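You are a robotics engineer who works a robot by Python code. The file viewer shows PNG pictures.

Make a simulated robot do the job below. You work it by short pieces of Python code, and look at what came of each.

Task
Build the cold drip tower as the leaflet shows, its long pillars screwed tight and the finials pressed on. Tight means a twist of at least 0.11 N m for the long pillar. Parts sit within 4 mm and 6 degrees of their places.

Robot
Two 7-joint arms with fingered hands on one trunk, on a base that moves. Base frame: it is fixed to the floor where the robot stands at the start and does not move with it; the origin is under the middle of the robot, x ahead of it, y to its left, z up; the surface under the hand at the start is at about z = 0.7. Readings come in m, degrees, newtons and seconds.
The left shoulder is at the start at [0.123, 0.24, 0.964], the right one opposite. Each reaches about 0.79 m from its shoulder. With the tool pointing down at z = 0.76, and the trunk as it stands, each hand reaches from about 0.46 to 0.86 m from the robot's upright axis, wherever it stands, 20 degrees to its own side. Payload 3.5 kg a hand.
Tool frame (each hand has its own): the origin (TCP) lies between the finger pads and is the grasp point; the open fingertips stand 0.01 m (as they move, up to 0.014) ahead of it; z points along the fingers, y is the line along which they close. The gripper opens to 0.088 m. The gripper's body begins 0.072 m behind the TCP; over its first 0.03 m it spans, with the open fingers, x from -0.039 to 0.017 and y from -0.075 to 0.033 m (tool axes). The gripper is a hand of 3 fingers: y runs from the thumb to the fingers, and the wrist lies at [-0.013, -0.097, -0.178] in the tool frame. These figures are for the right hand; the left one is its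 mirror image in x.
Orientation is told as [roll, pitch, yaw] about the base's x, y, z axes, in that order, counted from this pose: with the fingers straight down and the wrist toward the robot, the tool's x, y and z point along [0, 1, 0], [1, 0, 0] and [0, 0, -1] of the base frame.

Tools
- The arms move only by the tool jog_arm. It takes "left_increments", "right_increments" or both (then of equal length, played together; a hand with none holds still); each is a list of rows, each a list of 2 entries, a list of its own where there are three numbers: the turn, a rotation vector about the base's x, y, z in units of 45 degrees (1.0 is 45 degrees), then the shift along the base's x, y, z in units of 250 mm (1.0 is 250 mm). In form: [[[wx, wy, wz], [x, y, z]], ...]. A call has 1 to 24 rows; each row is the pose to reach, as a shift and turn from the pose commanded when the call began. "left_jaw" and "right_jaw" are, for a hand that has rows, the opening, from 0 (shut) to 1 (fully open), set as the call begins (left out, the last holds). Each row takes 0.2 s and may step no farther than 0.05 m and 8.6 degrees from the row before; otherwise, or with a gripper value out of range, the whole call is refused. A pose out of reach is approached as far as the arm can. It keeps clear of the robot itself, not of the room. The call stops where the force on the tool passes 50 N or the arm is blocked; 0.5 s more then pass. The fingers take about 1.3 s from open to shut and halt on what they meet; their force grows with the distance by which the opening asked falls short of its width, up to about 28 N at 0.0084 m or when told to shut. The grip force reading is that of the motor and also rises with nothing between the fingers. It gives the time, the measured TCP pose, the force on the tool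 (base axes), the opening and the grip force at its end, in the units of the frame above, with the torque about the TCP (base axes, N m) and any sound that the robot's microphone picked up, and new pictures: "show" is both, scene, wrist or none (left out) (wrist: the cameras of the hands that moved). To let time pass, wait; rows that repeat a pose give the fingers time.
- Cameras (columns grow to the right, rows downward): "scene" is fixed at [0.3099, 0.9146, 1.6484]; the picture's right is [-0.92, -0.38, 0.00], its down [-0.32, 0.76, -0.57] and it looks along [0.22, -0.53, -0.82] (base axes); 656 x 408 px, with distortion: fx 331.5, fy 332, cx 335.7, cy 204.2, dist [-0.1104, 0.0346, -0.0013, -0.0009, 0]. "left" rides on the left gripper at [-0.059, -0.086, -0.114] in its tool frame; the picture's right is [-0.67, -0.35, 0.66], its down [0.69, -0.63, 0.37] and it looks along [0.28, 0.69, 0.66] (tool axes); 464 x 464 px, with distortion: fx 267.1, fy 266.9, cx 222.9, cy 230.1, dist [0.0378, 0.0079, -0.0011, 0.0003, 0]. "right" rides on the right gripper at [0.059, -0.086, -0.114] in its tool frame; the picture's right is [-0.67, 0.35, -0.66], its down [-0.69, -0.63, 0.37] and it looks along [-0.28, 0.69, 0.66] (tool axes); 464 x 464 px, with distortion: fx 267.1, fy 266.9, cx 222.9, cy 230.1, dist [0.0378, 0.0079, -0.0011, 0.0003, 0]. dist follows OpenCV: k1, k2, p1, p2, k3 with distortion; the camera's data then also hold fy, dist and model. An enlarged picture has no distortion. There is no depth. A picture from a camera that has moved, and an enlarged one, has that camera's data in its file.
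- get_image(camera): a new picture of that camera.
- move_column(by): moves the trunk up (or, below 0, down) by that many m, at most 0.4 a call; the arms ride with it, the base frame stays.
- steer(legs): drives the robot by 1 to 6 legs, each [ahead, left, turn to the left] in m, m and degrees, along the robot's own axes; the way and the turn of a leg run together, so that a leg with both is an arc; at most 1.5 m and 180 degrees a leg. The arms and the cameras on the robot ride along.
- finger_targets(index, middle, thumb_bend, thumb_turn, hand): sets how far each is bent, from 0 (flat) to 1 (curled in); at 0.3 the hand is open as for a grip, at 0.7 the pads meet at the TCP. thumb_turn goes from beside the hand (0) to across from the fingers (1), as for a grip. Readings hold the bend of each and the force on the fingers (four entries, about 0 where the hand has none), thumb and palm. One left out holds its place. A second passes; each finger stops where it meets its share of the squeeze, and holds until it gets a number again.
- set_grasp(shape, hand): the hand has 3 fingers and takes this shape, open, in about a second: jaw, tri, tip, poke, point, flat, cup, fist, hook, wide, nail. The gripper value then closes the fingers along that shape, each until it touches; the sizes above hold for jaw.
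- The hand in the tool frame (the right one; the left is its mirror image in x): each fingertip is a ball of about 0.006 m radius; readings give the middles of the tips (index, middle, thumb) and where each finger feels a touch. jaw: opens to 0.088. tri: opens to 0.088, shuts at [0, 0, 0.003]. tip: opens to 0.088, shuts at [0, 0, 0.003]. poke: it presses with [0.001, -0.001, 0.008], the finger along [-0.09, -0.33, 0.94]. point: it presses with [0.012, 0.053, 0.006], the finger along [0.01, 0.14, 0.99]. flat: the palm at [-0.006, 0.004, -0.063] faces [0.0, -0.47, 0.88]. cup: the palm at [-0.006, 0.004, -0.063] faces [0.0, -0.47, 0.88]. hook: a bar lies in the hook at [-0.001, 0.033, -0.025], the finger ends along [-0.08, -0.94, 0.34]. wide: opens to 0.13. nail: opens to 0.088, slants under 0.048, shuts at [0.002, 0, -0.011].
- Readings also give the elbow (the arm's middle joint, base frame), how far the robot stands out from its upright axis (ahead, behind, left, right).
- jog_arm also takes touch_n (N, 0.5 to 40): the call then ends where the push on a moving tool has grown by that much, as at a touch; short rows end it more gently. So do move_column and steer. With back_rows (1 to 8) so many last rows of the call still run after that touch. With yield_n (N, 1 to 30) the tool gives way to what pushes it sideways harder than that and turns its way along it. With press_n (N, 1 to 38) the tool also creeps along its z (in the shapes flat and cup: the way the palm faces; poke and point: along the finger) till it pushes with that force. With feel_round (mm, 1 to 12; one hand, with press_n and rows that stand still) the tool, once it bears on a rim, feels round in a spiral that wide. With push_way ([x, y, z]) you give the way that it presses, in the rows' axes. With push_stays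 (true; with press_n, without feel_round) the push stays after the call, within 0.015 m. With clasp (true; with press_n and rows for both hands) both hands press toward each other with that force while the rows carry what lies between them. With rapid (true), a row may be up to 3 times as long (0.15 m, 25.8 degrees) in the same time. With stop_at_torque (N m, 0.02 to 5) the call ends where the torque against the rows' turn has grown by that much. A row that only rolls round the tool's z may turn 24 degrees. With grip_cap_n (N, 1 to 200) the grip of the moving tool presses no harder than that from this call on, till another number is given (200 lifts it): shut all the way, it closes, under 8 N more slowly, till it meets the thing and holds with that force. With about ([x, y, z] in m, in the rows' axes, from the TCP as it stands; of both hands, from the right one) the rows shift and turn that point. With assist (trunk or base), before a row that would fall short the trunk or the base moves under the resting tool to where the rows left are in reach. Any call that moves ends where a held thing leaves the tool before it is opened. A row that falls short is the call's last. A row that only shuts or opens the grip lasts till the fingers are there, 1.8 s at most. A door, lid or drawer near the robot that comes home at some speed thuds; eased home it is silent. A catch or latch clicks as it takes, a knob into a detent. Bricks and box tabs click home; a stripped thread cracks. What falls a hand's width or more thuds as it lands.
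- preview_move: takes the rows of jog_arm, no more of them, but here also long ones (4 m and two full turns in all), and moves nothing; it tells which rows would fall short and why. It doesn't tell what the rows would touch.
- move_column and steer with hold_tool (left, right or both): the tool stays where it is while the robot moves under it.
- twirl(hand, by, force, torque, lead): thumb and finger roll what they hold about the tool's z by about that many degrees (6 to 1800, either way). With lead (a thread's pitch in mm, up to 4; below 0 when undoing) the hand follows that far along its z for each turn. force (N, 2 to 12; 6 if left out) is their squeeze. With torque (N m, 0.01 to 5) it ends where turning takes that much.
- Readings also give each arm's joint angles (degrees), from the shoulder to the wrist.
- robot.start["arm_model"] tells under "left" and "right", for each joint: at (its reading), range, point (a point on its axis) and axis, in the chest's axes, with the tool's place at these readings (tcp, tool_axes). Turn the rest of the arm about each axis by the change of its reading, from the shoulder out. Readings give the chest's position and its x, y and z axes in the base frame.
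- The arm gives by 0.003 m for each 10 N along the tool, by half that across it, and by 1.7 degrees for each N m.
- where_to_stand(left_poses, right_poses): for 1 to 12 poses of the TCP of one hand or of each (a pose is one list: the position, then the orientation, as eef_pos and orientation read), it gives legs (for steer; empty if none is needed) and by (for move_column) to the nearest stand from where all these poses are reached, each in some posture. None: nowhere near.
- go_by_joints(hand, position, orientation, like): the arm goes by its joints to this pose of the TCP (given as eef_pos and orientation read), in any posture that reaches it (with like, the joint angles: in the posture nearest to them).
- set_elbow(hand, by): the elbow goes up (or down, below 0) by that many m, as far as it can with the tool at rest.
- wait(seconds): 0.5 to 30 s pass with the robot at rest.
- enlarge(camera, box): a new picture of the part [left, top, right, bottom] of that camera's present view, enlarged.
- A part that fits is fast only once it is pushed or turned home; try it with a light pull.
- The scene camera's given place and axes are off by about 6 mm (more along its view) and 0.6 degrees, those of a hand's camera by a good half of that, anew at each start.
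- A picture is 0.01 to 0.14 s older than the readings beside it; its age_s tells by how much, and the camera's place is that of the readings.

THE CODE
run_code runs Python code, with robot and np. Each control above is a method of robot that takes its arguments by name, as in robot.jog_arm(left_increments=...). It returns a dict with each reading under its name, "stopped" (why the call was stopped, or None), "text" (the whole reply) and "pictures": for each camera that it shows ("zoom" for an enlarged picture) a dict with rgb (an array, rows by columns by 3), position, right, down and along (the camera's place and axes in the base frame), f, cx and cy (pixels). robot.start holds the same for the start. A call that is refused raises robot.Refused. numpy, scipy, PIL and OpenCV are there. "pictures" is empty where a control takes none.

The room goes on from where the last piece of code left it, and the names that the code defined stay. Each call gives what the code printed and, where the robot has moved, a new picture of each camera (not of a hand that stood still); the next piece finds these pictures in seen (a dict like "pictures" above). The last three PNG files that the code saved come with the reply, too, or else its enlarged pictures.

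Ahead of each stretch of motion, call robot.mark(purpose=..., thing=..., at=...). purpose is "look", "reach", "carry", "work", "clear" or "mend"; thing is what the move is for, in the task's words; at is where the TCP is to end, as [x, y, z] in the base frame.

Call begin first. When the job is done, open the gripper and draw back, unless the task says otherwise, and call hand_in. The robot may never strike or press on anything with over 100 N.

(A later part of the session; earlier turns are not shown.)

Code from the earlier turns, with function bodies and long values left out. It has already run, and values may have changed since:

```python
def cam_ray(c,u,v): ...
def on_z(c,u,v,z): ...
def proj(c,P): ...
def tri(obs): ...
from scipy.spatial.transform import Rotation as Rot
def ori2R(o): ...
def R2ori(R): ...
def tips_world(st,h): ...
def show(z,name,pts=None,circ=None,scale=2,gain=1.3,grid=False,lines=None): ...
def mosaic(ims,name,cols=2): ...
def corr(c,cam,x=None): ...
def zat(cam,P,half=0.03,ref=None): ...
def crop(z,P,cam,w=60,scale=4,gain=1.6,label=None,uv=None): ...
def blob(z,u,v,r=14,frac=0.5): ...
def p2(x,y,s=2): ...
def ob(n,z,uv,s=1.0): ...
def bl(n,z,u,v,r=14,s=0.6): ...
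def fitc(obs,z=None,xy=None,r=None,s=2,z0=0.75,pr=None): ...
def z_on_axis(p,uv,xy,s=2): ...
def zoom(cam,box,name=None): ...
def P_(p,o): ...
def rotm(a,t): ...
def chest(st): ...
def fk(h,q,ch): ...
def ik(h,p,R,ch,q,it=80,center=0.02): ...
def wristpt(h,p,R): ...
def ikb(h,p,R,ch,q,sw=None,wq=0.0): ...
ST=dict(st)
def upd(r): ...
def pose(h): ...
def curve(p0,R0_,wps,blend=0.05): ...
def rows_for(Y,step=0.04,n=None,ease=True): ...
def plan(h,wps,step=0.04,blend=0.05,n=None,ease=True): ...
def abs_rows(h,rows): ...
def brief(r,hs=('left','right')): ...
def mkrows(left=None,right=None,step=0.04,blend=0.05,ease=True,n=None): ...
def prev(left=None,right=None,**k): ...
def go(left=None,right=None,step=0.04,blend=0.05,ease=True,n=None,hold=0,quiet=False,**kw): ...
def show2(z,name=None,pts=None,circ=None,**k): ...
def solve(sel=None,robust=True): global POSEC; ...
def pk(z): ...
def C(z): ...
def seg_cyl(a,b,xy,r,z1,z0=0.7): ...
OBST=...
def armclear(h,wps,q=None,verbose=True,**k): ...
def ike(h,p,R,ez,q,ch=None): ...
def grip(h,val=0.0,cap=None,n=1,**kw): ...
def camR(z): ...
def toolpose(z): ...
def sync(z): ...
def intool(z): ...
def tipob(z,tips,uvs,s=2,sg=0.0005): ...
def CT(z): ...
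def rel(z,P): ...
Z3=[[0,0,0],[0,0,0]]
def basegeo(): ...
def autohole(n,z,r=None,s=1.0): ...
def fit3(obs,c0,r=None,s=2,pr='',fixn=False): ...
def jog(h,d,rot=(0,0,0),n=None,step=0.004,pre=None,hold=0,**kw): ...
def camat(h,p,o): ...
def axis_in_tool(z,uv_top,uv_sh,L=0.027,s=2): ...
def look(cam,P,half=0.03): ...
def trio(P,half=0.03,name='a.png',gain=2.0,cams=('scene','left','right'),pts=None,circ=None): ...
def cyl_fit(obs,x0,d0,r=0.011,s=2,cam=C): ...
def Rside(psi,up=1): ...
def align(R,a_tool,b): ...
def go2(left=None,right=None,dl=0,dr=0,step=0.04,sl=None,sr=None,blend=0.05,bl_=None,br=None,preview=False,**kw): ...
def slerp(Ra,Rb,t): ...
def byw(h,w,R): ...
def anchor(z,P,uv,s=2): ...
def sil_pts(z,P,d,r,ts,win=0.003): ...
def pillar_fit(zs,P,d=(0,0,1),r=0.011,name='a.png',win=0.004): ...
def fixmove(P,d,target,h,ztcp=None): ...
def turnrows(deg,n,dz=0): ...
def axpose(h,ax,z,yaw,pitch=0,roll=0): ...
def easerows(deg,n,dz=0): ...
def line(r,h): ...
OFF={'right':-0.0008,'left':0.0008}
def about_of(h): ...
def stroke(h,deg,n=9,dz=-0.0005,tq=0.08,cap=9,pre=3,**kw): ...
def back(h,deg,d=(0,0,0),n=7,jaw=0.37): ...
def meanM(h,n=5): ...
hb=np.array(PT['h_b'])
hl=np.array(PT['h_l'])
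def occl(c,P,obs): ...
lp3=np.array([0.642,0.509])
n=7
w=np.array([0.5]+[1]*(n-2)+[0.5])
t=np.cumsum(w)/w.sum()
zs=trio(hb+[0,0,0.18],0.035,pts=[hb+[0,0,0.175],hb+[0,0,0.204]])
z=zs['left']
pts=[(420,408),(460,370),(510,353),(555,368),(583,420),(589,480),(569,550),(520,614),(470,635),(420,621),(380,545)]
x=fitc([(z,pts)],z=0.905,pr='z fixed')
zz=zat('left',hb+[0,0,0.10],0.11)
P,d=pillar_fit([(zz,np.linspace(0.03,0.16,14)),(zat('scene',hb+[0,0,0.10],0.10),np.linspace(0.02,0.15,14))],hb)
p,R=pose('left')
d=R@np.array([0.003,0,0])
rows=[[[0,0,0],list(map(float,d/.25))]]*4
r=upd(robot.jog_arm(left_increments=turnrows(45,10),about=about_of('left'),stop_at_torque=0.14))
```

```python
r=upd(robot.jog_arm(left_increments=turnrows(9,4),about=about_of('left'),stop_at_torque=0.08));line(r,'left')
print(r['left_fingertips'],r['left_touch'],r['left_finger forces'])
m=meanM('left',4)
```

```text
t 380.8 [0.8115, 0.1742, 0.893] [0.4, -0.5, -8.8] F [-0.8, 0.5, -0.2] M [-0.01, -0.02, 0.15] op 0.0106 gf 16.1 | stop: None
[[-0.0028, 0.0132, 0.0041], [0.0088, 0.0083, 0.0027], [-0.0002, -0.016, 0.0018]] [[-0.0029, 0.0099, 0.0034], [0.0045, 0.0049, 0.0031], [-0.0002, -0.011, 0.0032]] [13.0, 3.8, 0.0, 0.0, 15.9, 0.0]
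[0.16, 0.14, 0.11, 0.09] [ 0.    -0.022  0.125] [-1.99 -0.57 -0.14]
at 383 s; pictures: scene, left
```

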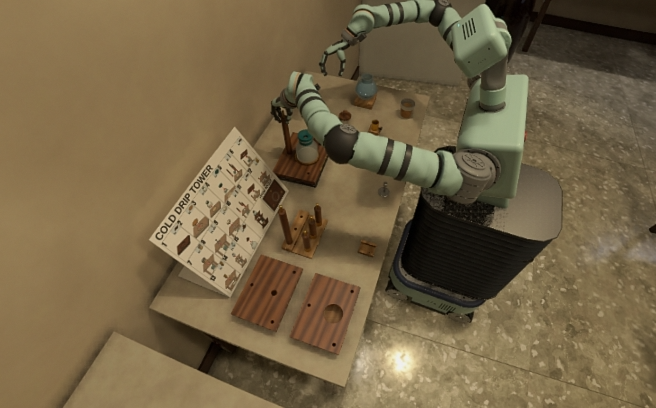

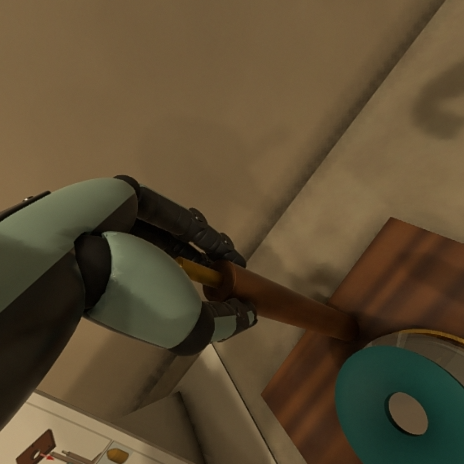

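```python
r=upd(robot.jog_arm(left_increments=[Z3]*2+turnrows(14,6),left_jaw=0.0,grip_cap_n=25,about=about_of('left'),stop_at_torque=0.08));line(r,'left')
print(r['left_fingertips'],r['left_touch'],r['left_finger forces'])
m=meanM('left',4)
```

```text
t 385.4 [0.8122, 0.1736, 0.8932] [0.6, -0.8, -19.0] F [-0.2, 1.4, 2.6] M [-0.02, 0.0, 0.1] op 0.0095 gf 25.1 | stop: stopped in row 7 (left hand): the torque grew by the amount asked; the commanded pose is now the measured one stopped in row 7 (left hand): the torque grew by the amount asked; the commanded pose is now the measured one
[[-0.0071, 0.0122, 0.0041], [0.0085, 0.0083, 0.0026], [-0.0024, -0.0149, 0.0027]] [[-0.0064, 0.0093, 0.0038], [0.006, 0.0058, 0.0048], [-0.0025, -0.0111, 0.0022]] [19.0, 8.0, 0.1, 0.0, 24.3, 0.0]
[0.16, 0.12, 0.16, 0.14] [ 0.005 -0.035  0.145] [-0.92 -0.13  1.86]
at 387 s; pictures: scene, left
```

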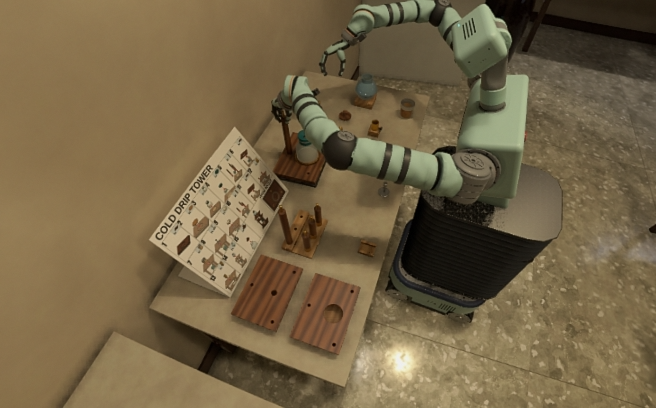

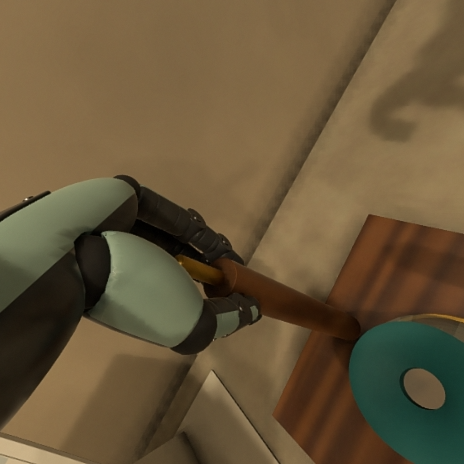

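```python
OBST['P2']=(hb[:2],0.011,0.934)
p,R=pose('left')
wl=[(np.array([p[0],p[1],0.962]),[0,0,-17]),(np.array([0.70,0.40,0.965]),[0,0,-13]),(np.array([lp3[0],lp3[1]-0.0005,0.945]),[0,0,-12])]
armclear('left',wl,blend=0.02)
robot.mark(purpose='reach',thing='long pillar',at=[0.642,0.509,0.885])
r=go2(left=wl,dl=2,bl_=0.02,left_jaw=0.45)
top=np.array([*lp3,0.9225])
zs=trio(top-[0,0,0.015],0.035,pts=[top,top-[0,0,0.029]],cams=('left',))
```

```text
left end q [106. 106. -85. 104. 116. -60.  27.] elbow [0.273 0.616 1.124] err 0.0 close: {('hand', 'P2'): np.float64(0.032)}
t 392.5 stopped: None
  left [0.643, 0.5066, 0.9441] [-0.3, 0.0, -12.3] F [0.0, -0.4, 0.0] M [-0.01, -0.01, 0.02] open 0.0396 gf 0.0
     q [102.5, 106.5, -80.8, 104.9, 116.7, -61.3, 27.6] elb [0.2673, 0.6188, 1.1203] ff [0.1, 0.0, 0.1, 0.0, 0.0, 0.1]
  > left joints allow a turn about the tool's z of: [70.0, -100.0]
at 393 s; pictures: scene, left, a.png
```

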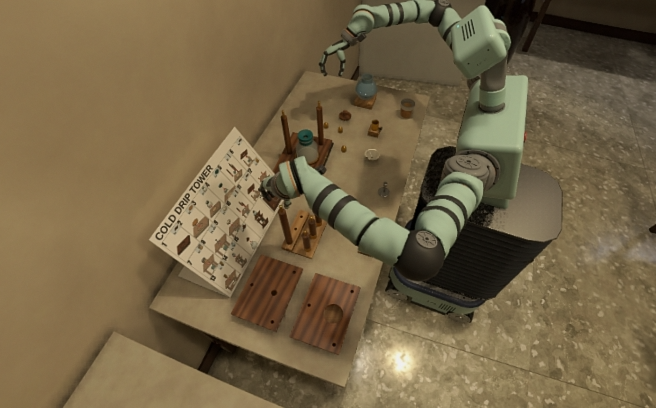

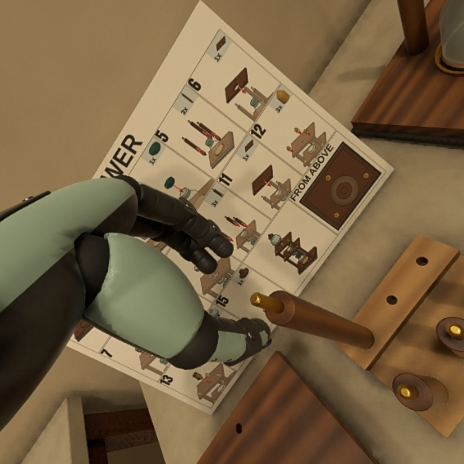

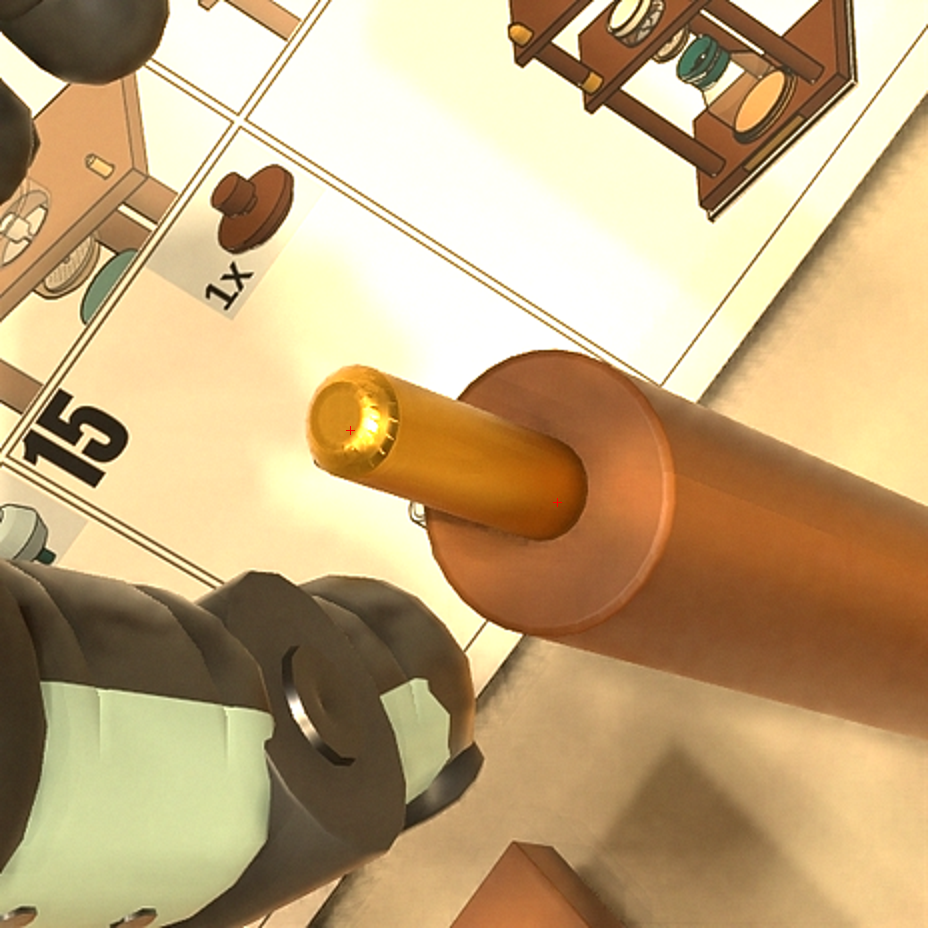

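```python
z=zs['left'];P=on_z(C(z),*p2(337,412),0.9225);t=rel(z,P);print(P,t)
p,R=pose('left');d=R@(t-np.array([0.0012,0,t[2]]));print(d,t[2]+0.0375)
r=jog('left',[d[0],d[1],-(t[2]+0.0375)],n=6,pre=0.5,left_jaw=0.40)
r=grip('left',0.0,14,n=3);print(r['left_touch'],r['left_mean force'])
OBST.pop('lp3',None)
ok=ST['left_opening']>0.012 and ST['left_gripper_force']>6
p,R=pose('left')
wl=[(np.array([p[0],p[1],0.932]),[0,0,-12]),(np.array([0.675,0.36,0.94]),[0,0,15]),axpose('left',hl,0.918,50)]
armclear('left',wl,blend=0.025)
if ok:
    robot.mark(purpose='carry',thing='long pillar',at=[0.702,0.2375,0.898])
    r=go2(left=wl,bl_=0.025,sl=0.022)
    zs=trio(hl+[0,0,0.01],0.03,pts=[hl])
```

```text
[0.6438 0.5088 0.9225] [ 0.0015 -0.      0.022 ]
[ 0.      0.0003 -0.    ] 0.05954183530123575
t 394.1 stopped: None
  left [0.6432, 0.5059, 0.8835] [-0.3, 0.0, -12.4] F [-0.5, 0.4, -0.1] M [0.0, 0.0, 0.02] open 0.0358 gf 0.0
     q [95.5, 105.6, -83.7, 107.3, 108.4, -49.6, 26.8] elb [0.2766, 0.6199, 1.1136] ff [0.1, 0.0, 0.0, 0.0, 0.2, 0.0]
  > left joints allow a turn about the tool's z of: [80.0, -100.0]
t 396.0 stopped: None
  left [0.6431, 0.506, 0.884] [-0.3, -0.1, -12.4] F [-0.4, 0.9, 0.0] M [-0.01, -0.01, 0.0] open 0.0155 gf 11.2
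     q [95.5, 105.6, -83.6, 107.3, 108.5, -49.7, 26.8] elb [0.2766, 0.6199, 1.1136] ff [6.7, 3.1, 0.0, 0.0, 9.3, 0.0]
  > left joints allow a turn about the tool's z of: [80.0, -100.0]
   tips [[-0.0057, 0.0117, 0.0031], [0.0096, 0.012, 0.0031], [-0.0007, -0.0163, 0.0019]]
[[-0.0039, 0.0085, 0.0026], [0.008, 0.0074, 0.0034], [-0.0003, -0.0117, 0.0026]] [0.01, -0.05, 0.12]
left end q [ 126.   48.  -99.   91.  117. -112.  153.] elbow [0.481 0.408 1.155] err 0.0 close: {}
t 401.3 stopped: None
  left [0.703, 0.2389, 0.9193] [0.2, 0.1, 50.3] F [-0.1, 0.0, -0.4] M [0.0, 0.02, 0.0] open 0.0146 gf 14.1
     q [126.6, 48.3, -100.0, 92.1, 117.6, -112.2, 154.2] elb [0.4771, 0.4133, 1.1645] ff [9.2, 4.0, 0.1, 0.1, 12.6, 0.1]
  > left joints allow a turn about the tool's z of: [170.0, -40.0]
at 401 s; pictures: scene, left, a.png, b.png, c.png
```

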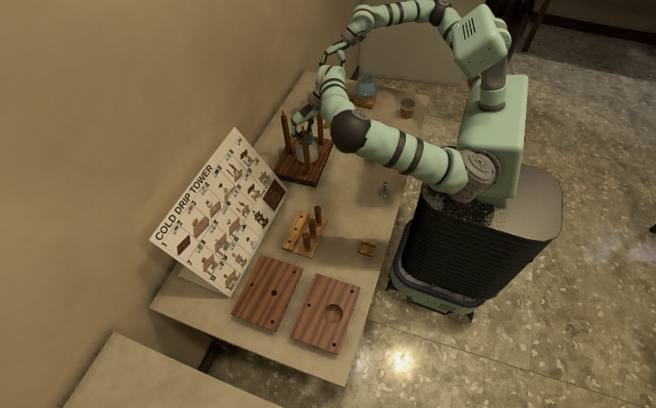

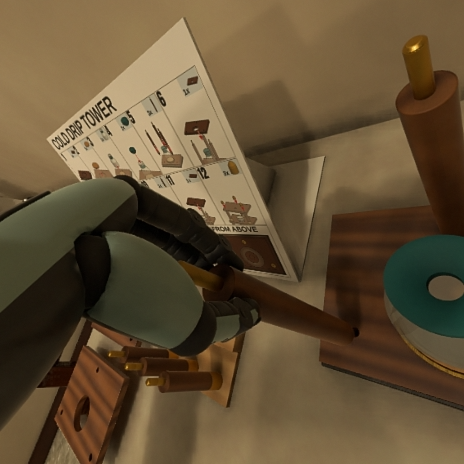

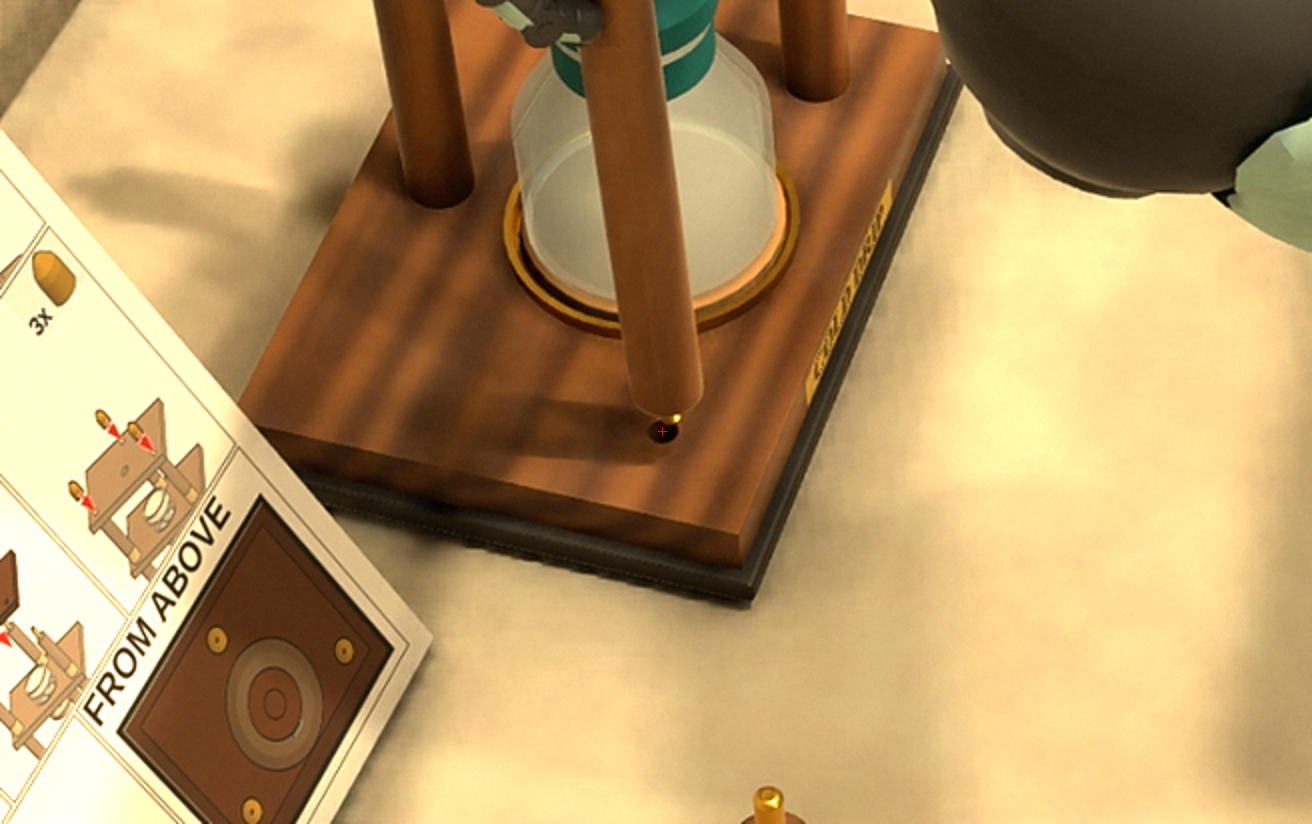

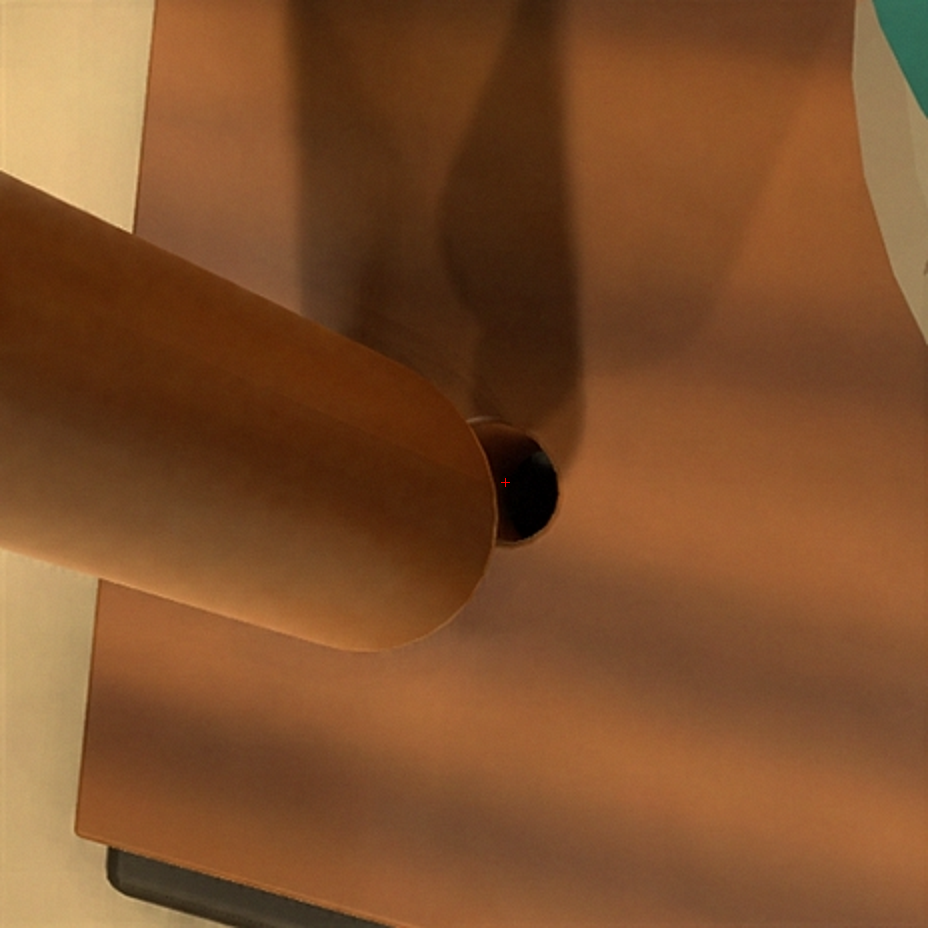

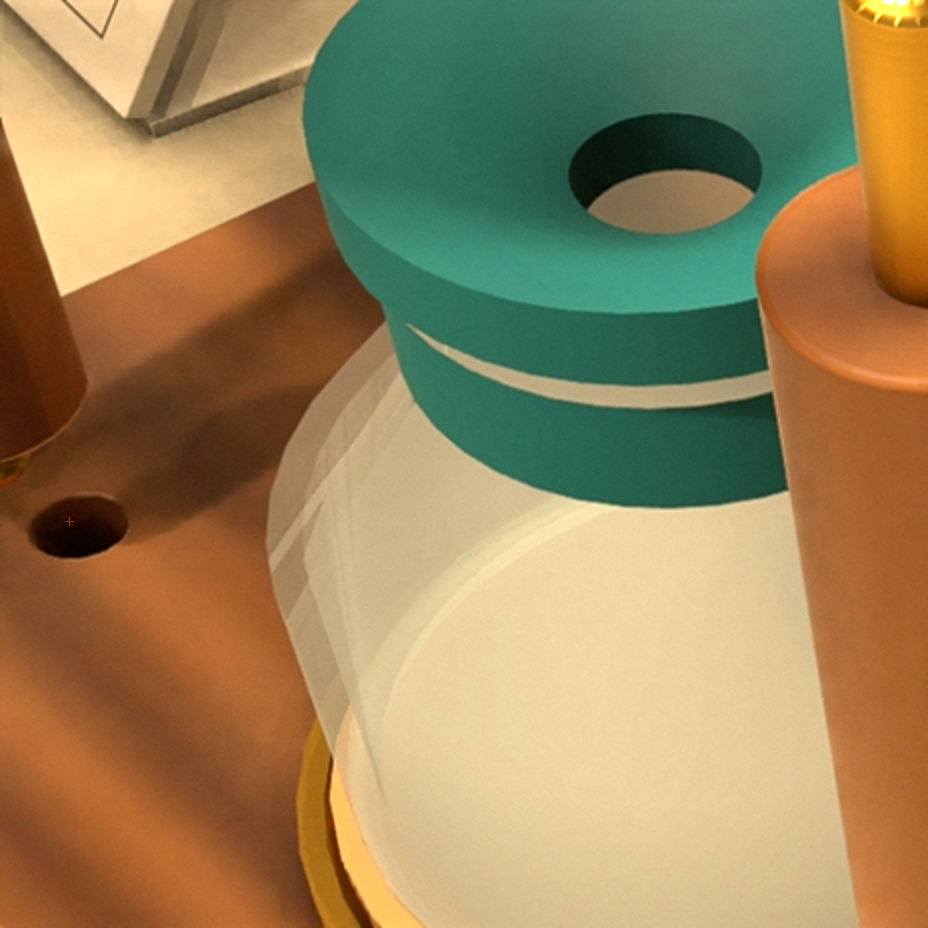

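```python
anchor(zs['scene'],hl,(663,432));anchor(zs['right'],hl,(79,526))
xh=fitc([(zs['left'],[(470,421),(490,417),(520,426),(547,452),(559,488),(552,522),(532,541),(505,546)])],z=0.730,pr='hole L')
anchor(zs['left'],hl,(proj(C(zs['left']),xh[:3])[0]+.5)*2-.5)
oL=(zs['left'],[(415,373),(455,405),(483,450),(496,510),(488,570),(455,620),(410,646),(365,652)])
oS=(zs['scene'],[(631,398),(643,411),(665,416),(688,410),(703,391)])
oR=(zs['right'],[(86,385),(80,412),(55,438),(25,454),(0,460)])
x=fitc([oL,oS,oR],r=0.011,z0=0.755,pr='rim');print((x[:2]-hl[:2])*1000)
x2=fitc([oL,oS],r=0.011,z0=0.755,pr='rim');print((x2[:2]-hl[:2])*1000)
zS=zat('scene',hl+[0,0,0.10],0.10);zL=zat('left',hl+[0,0,0.10],0.11)
P,d=pillar_fit([(zS,np.linspace(0.01,0.13,14)),(zL,np.linspace(0.02,0.14,14))],x[:3]);print(rel(zL,P+d*0.16))
```

```text
hole L [0.7018 0.2384 0.73   0.005 ] rms mm 0.06
rim [0.6974 0.2398 0.7548 0.011 ] rms mm 0.16
[-4.5404  2.3001]
rim [0.6974 0.2398 0.7548 0.011 ] rms mm 0.13
[-4.5578  2.309 ]
axis [0.6975 0.2399 0.7548] tilt deg [ 1.53 -0.38] r 0.0109 med 0.07 mm n 56
[ 0.0012 -0.0003  0.0047]
at 401 s; pictures: a.png
```

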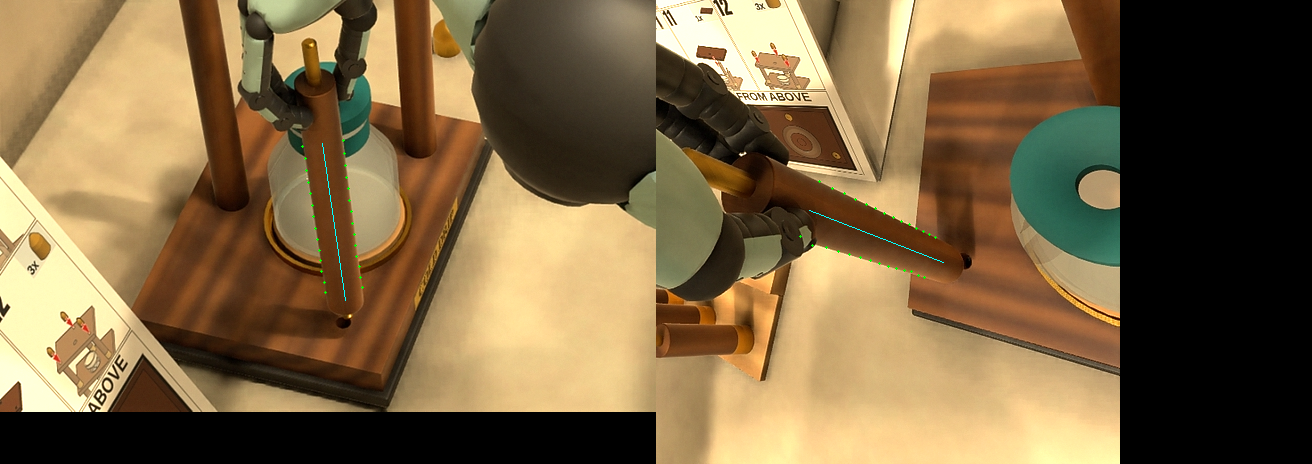

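```python
dxy,rv=fixmove(P,d,hl,'left');print(dxy,rv)
r=jog('left',[dxy[0],dxy[1],-0.023],rv,step=0.002,pre=0.25,touch_n=3)
z1=zat('scene',hl+[0,0,0.005],0.012);show2(z1,'a.png',gain=2.0)
z2=zat('right',hl+[0,0,0.005],0.012);show2(z2,'b.png',gain=2.0)
```

```text
[ 0.     -0.0013] [-0.3847 -1.531   0.    ]
t 404.5 stopped: stopped in row 12 (left hand): the force on the tool changed by as much as was asked; the commanded pose now lies on the row's line, as far along as the tool got
  left [0.7032, 0.2385, 0.8997] [-1.0, -0.8, 50.3] F [0.2, 0.0, -0.9] M [0.0, 0.0, 0.03] open 0.0146 gf 13.7
     q [124.7, 47.9, -100.7, 93.9, 113.7, -109.9, 156.5] elb [0.4778, 0.4124, 1.1515] ff [9.4, 4.4, 0.1, 0.1, 12.7, 0.0]
  > left joints allow a turn about the tool's z of: [180.0, -40.0]
  > stopped in row 12 (left hand): the force on the tool changed by as much as was asked; the commanded pose now lies on the row's line, as far along as the tool got
at 404 s; pictures: scene, left, a.png, b.png
```

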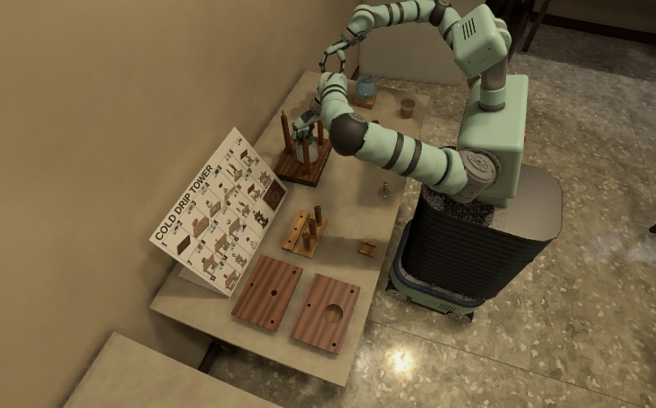

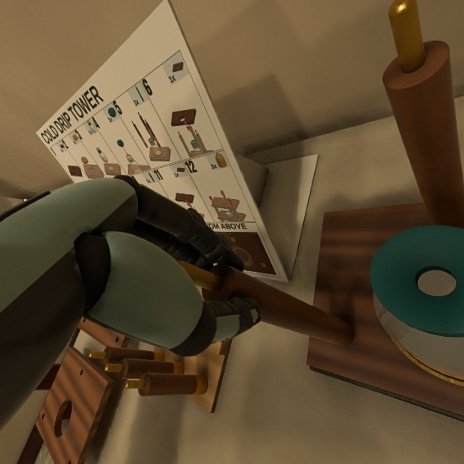

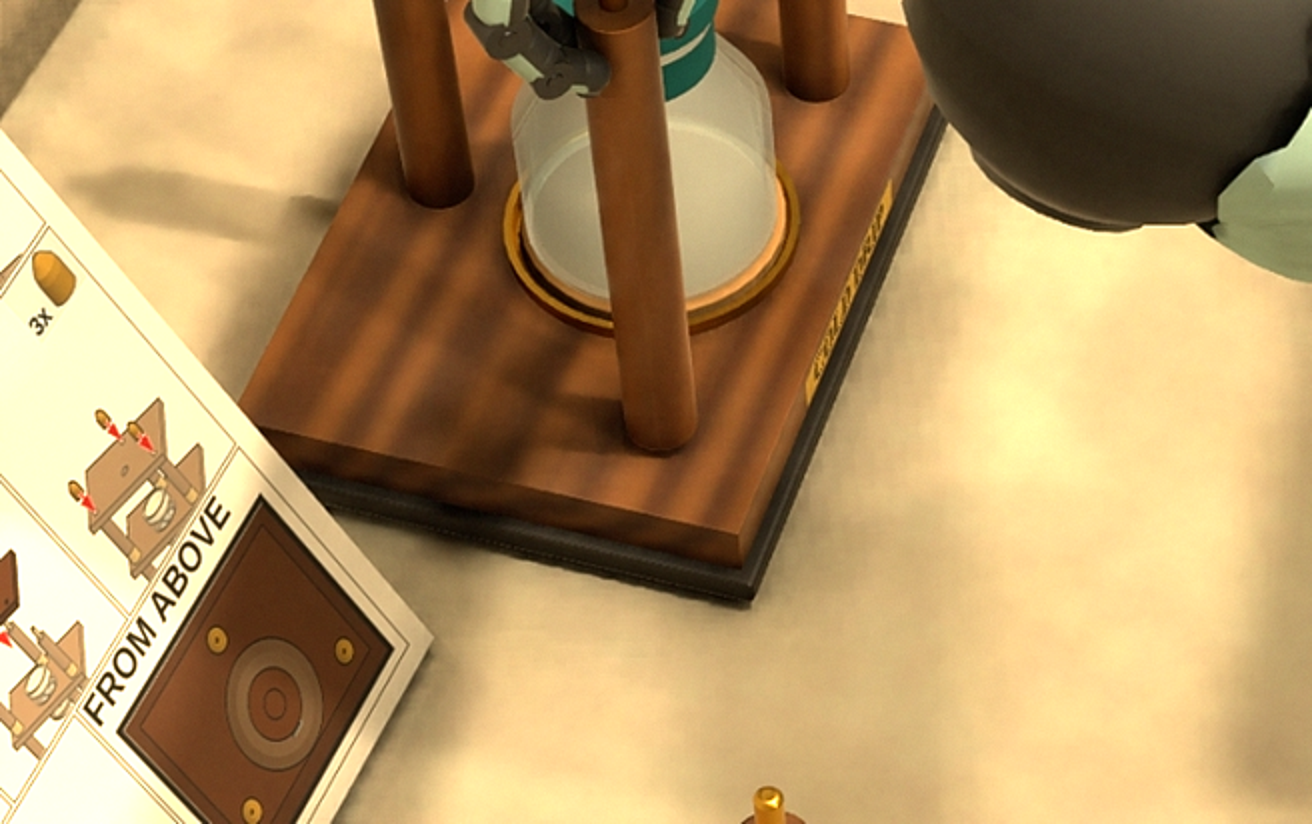

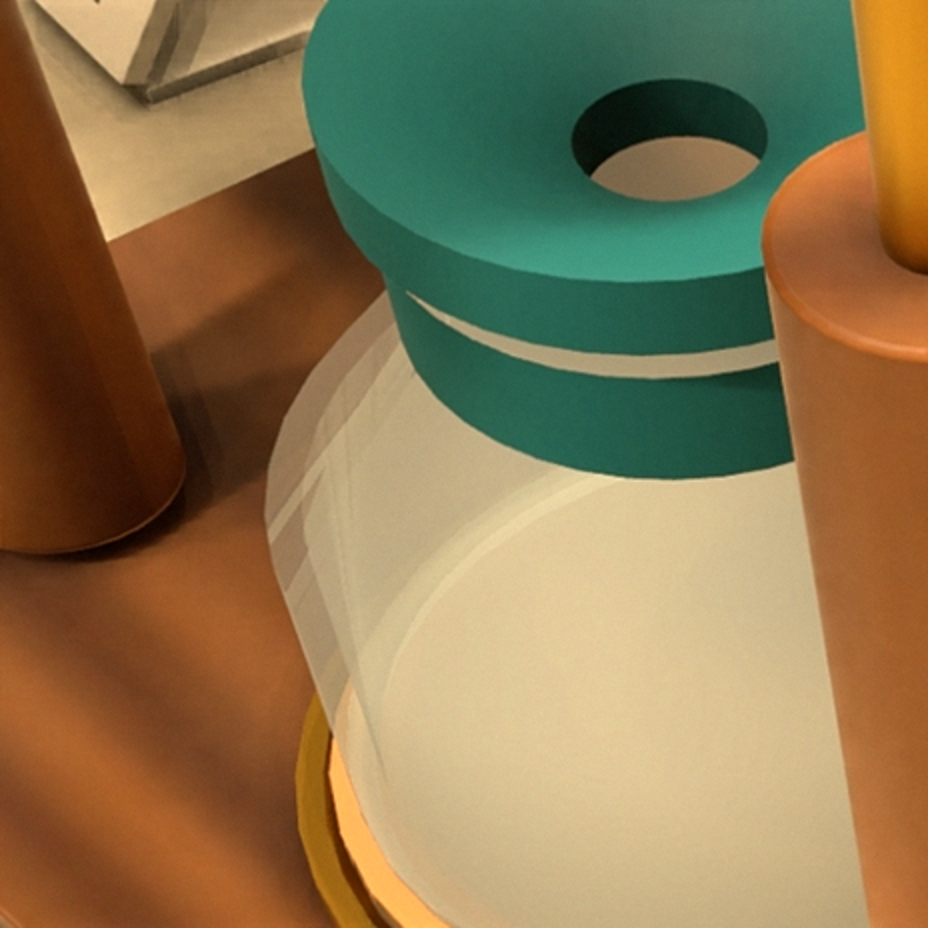

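```python
robot.mark(purpose='work',thing='long pillar',at=[0.702,0.2375,0.895])
OFF['left']=0.0012
print(robot.preview_move(left_increments=turnrows(140,17),about=about_of('left'))['text'])
r=upd(robot.jog_arm(left_increments=turnrows(140,17),about=about_of('left'),press_n=2,stop_at_torque=0.12));brief(r,['left']);print(r['left_fingertips'],r['left_touch'])
def inhand(h,P0,name='a.png'):
    zz=zat(h,np.array(P0)+[0,0,0.10],0.11)
    k=[]
    P,d=pillar_fit([(zz,np.linspace(0.02,0.15,14))],P0,name=name)
    return zz,P,d
z2=zat('right',hl+[0,0,0.005],0.012);show2(z2,'b.png',gain=2.0)
zL=zat('left',hl+[0,0,0.175],0.03);show2(zL,'a.png',gain=2.0,circ=[(hl+[0,0,0.1785],0.011)])
```

```text
every row is in reach
left fingertips at the last pose, as now bent (base frame): [[0.694, 0.227, 0.895], [0.709, 0.227, 0.895], [0.699, 0.253, 0.896]]
t 408.3 stopped: None
  left [0.6995, 0.2366, 0.8969] [-0.7, -0.7, -89.9] F [-5.0, -2.9, 2.4] M [-0.05, -0.01, 0.04] open 0.0135 gf 13.9
     q [94.0, 56.4, -60.2, 74.5, 144.3, -89.5, -27.0] elb [0.4686, 0.4898, 1.0396] ff [11.7, 5.7, 0.0, 0.0, 12.7, 0.0]
  > left joints allow a turn about the tool's z of: [40.0, -180.0]
[[-0.0044, 0.011, 0.0029], [0.0087, 0.0121, 0.0038], [-0.0011, -0.0151, 0.0018]] [[-0.0049, 0.0087, 0.0035], [0.0075, 0.0084, 0.0038], [0.0007, -0.0111, 0.0023]]
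at 408 s; pictures: scene, left, b.png, a.png
```

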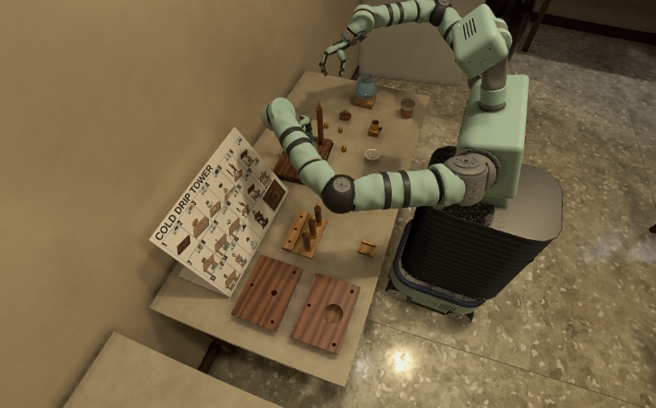

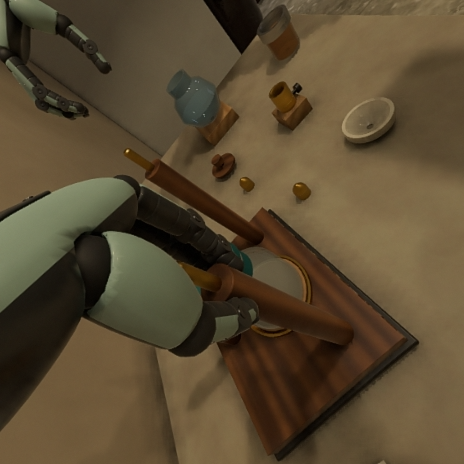

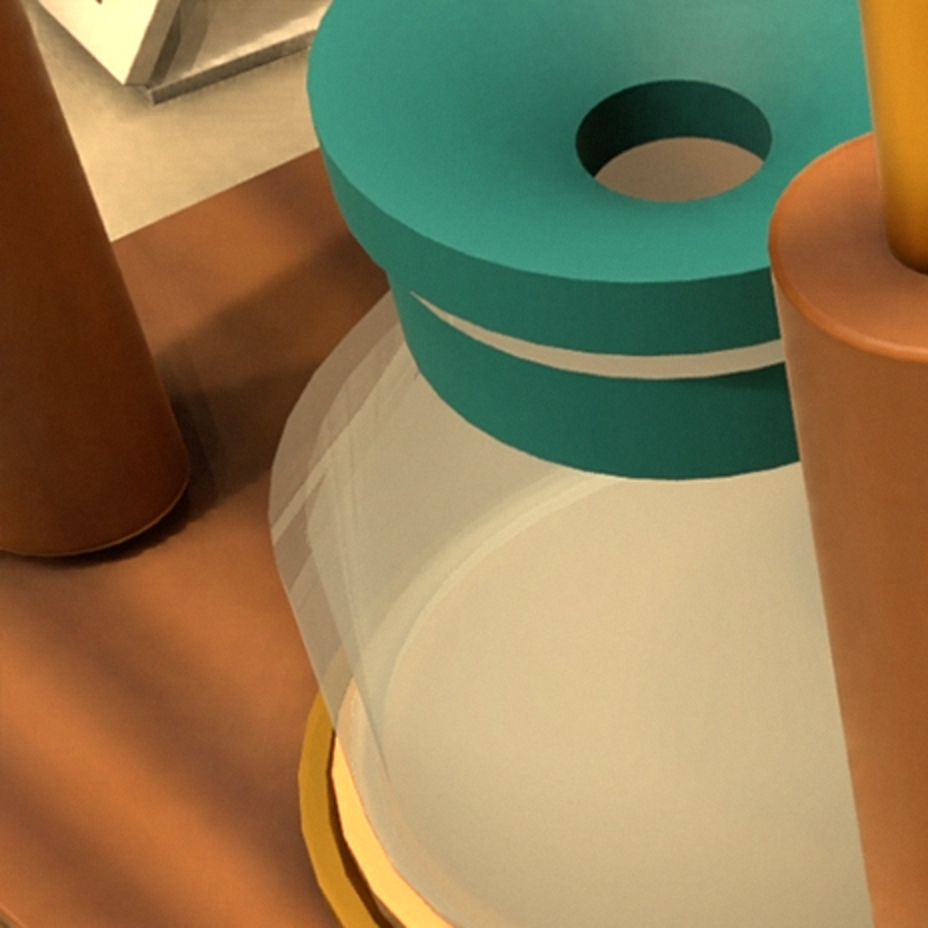

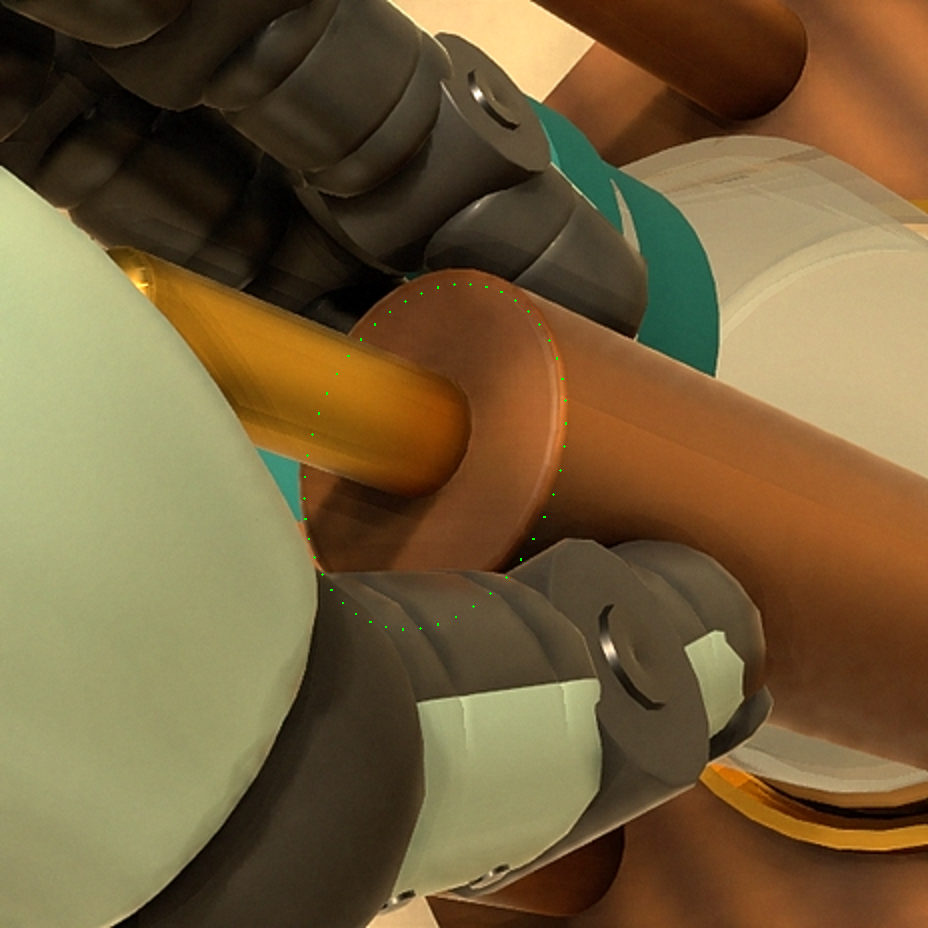

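```python
x=fitc([(zL,[(350,333),(400,288),(460,269),(515,287),(553,335),(566,410),(555,490),(525,553),(301,470),(306,535)])],r=0.011,z0=0.908,pr='sh');t=rel(zL,x[:3]);print(t)
p,R=pose('left')
OFF['left']=-0.0005
d=R@np.array([t[0]-OFF['left'],t[1],0]);d[2]=0;print(d)
def back2(h,yaw,d,n,jaw=0.37):
    """turn back to a level pose with this yaw about the grip centre"""
    p,R=pose(h);R1=ori2R([0,0,yaw]);a=np.array([OFF[h],0,0])
    dy=yaw-ST[h+'_orientation'][2];Rz=Rot.from_rotvec([0,0,np.radians(dy)]).as_matrix()
    tl=Rot.from_matrix(R1@(Rz@R).T).as_rotvec()
    w=np.array([0.5]+[1]*(n-2)+[0.5]);ts=np.cumsum(w)/w.sum();rows=[Z3]
    for s in ts:
        rv=(Rot.from_rotvec(tl*s)*Rot.from_rotvec([0,0,np.radians(dy)*s])).as_rotvec()
        rows.append([list(map(float,rv/np.radians(45))),list(map(float,np.array(d)*s/.25))])
    r=upd(robot.jog_arm(**{h+'_increments':rows,h+'_jaw':jaw},about=about_of(h)));line(r,h);return r
back2('left',60,d,10)
r=stroke('left',150,n=12,dz=-0.0005);print(r['left_fingertips'],r['left_finger forces'])
back('left',150,n=9)
r=stroke('left',150,n=12,dz=-0.0005);print(r['left_fingertips'],r['left_finger forces'])
```

```text
sh [0.6999 0.2394 0.9118 0.011 ] rms mm 0.14
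[ 0.0001 -0.002  -0.0133]
[0.0006 0.002  0.    ]
t 413.4 [0.7009, 0.2399, 0.8965] [-0.5, -0.2, 60.2] F [-0.3, 0.4, 0.5] M [-0.02, -0.01, 0.03] op 0.0317 gf 0.2 | stop: None
t 417.4 [0.7029, 0.2385, 0.8949] [-0.1, -0.3, -89.8] F [6.6, -5.5, 0.6] M [-0.06, -0.01, 0.04] op 0.0102 gf 9.1 | stop: None
[[-0.0047, 0.0149, 0.0036], [0.0104, 0.0083, 0.0021], [0.0012, -0.0143, 0.0017]] [8.7, 8.9, 0.0, 0.1, 7.2, 0.0]
t 421.7 [0.7016, 0.24, 0.8961] [-0.6, -0.1, 60.2] F [0.7, 0.2, 0.4] M [0.02, 0.01, -0.01] op 0.0323 gf 0.1 | stop: None
t 425.8 [0.7044, 0.2385, 0.8957] [0.0, -0.1, -90.0] F [5.5, -5.6, 0.8] M [-0.05, -0.02, 0.05] op 0.0121 gf 9.1 | stop: None
[[-0.0049, 0.0148, 0.004], [0.0102, 0.008, 0.0036], [0.001, -0.014, 0.002]] [8.0, 5.8, 0.1, 0.0, 5.5, 0.0]
at 426 s; pictures: scene, left
```

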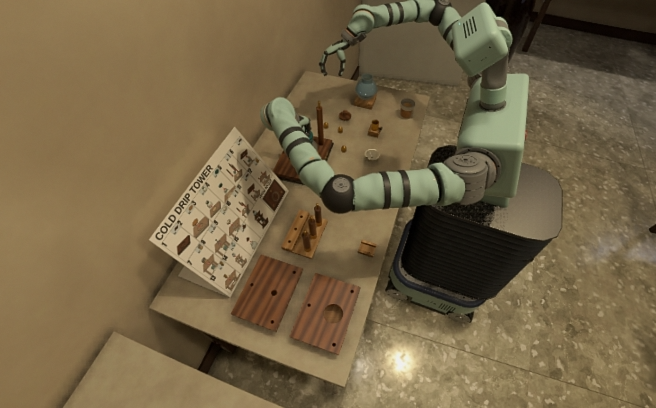

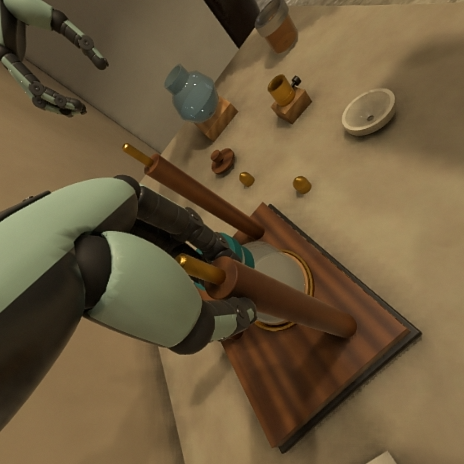

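```python
OFF['left']=0.0005
tot=440
for i in range(2):
    back('left',150,(-0.0021,-0.0017,0) if i==0 else (0,0,0),n=9)
    r=stroke('left',150,n=12,dz=-0.0005);print(r['left_fingertips'],r['left_finger forces']);tot+=150
    if r['stopped'] or np.hypot(*r['left_wrist_force'][:2])>7: break
print(tot)
z2=zat('right',hl+[0,0,0.005],0.012);show2(z2,'b.png',gain=2.0)
```

```text
t 429.6 [0.7, 0.2377, 0.896] [-0.3, -0.2, 60.1] F [-0.2, 0.1, 0.0] M [0.03, 0.0, 0.01] op 0.0334 gf 0.1 | stop: None
t 433.6 [0.7003, 0.2372, 0.8954] [-0.2, -0.2, -89.8] F [5.2, -2.1, -0.8] M [0.0, 0.0, 0.04] op 0.0161 gf 8.7 | stop: None
[[-0.0048, 0.014, 0.0025], [0.0106, 0.0122, 0.0027], [0.0012, -0.0145, 0.0021]] [5.5, 4.5, 0.0, 0.0, 7.2, 0.0]
t 437.3 [0.7007, 0.2373, 0.895] [-0.5, 0.1, 60.2] F [-1.4, -0.6, 0.8] M [0.03, 0.05, 0.01] op 0.0328 gf 0.0 | stop: None
t 441.3 [0.7005, 0.2374, 0.8948] [-0.2, -0.3, -89.9] F [3.7, -2.4, 0.4] M [0.0, 0.0, 0.04] op 0.0157 gf 8.5 | stop: None
[[-0.0053, 0.0127, 0.0047], [0.0093, 0.0125, 0.0033], [0.001, -0.0151, 0.0022]] [6.0, 4.4, 0.0, 0.0, 7.5, 0.1]
740
at 441 s; pictures: scene, left, b.png
```

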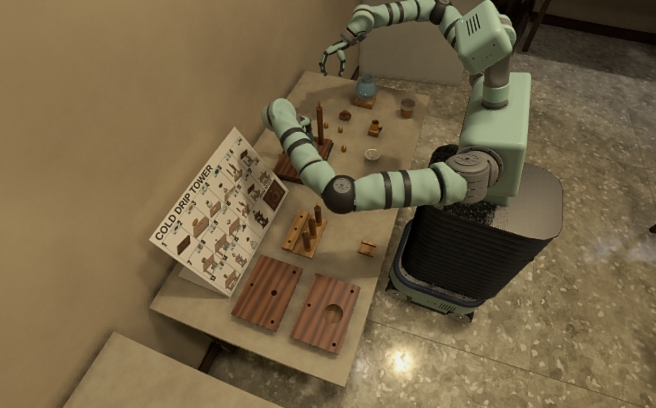

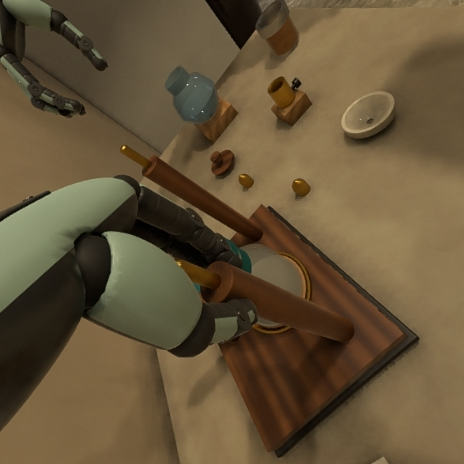

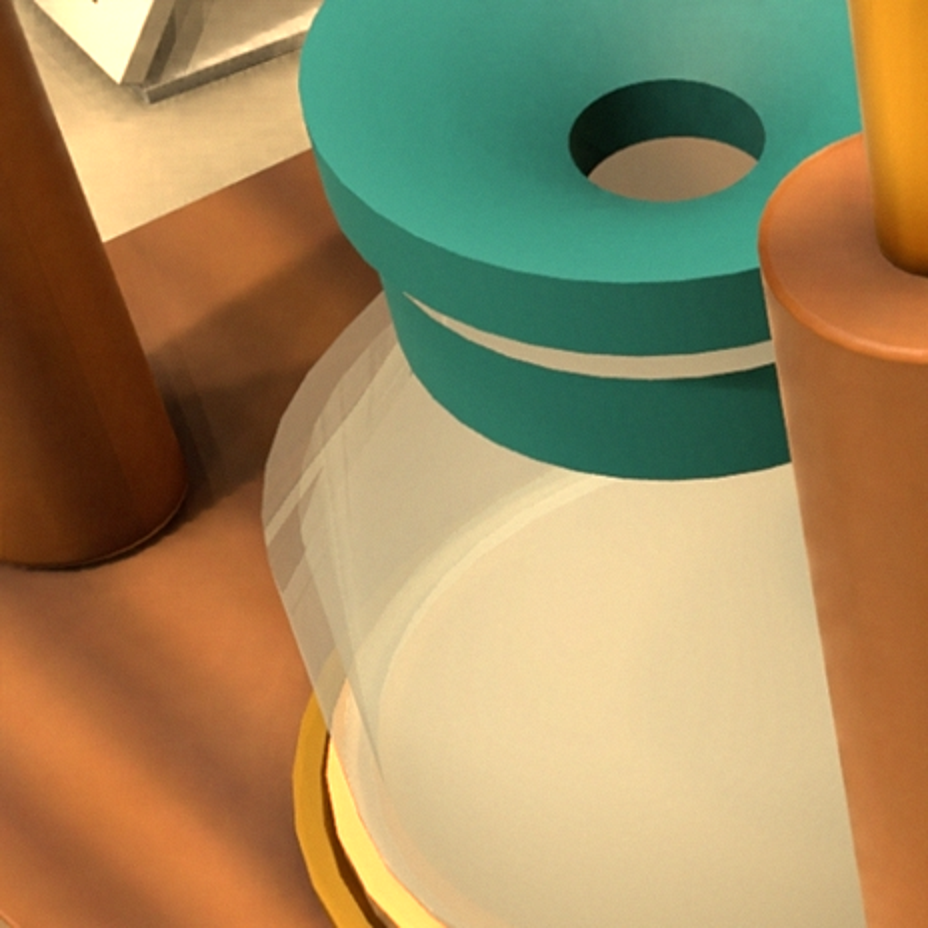

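```python
for i in range(2):
    back('left',150,(0,-0.0005,0) if i==0 else (0,0,0),n=9)
    r=stroke('left',150,n=12,dz=-0.0005);print(r['left_fingertips'],r['left_finger forces']);tot+=150
    if r['stopped'] or np.hypot(*r['left_wrist_force'][:2])>7: break
print(tot)
z2=zat('right',hl+[0,0,0.005],0.012);show2(z2,'b.png',gain=2.0)
```

```text
t 445.5 [0.7005, 0.2369, 0.8954] [-0.5, 0.0, 60.3] F [0.5, -0.9, 0.7] M [0.0, -0.01, -0.03] op 0.0327 gf 0.0 | stop: None
t 449.6 [0.6997, 0.2372, 0.8941] [-0.5, -0.5, -89.9] F [5.1, 0.3, 0.9] M [0.02, -0.02, 0.01] op 0.0158 gf 9.1 | stop: None
[[-0.0049, 0.0137, 0.003], [0.0092, 0.0124, 0.0036], [0.0009, -0.014, 0.0018]] [4.6, 5.2, 0.0, 0.1, 8.8, 0.1]
t 453.9 [0.6994, 0.237, 0.8944] [-0.5, -0.1, 60.0] F [-0.1, 0.7, 0.2] M [0.0, 0.02, -0.04] op 0.0311 gf 0.0 | stop: None
t 458.0 [0.7015, 0.2374, 0.8936] [-0.4, -0.1, -90.3] F [4.5, -0.7, 1.8] M [0.0, -0.03, -0.01] op 0.0146 gf 8.6 | stop: None
[[-0.0067, 0.0131, 0.0039], [0.0096, 0.0122, 0.0033], [0.001, -0.015, 0.0019]] [6.7, 3.5, 0.0, 0.0, 8.9, 0.1]
1040
at 458 s; pictures: scene, b.png
```

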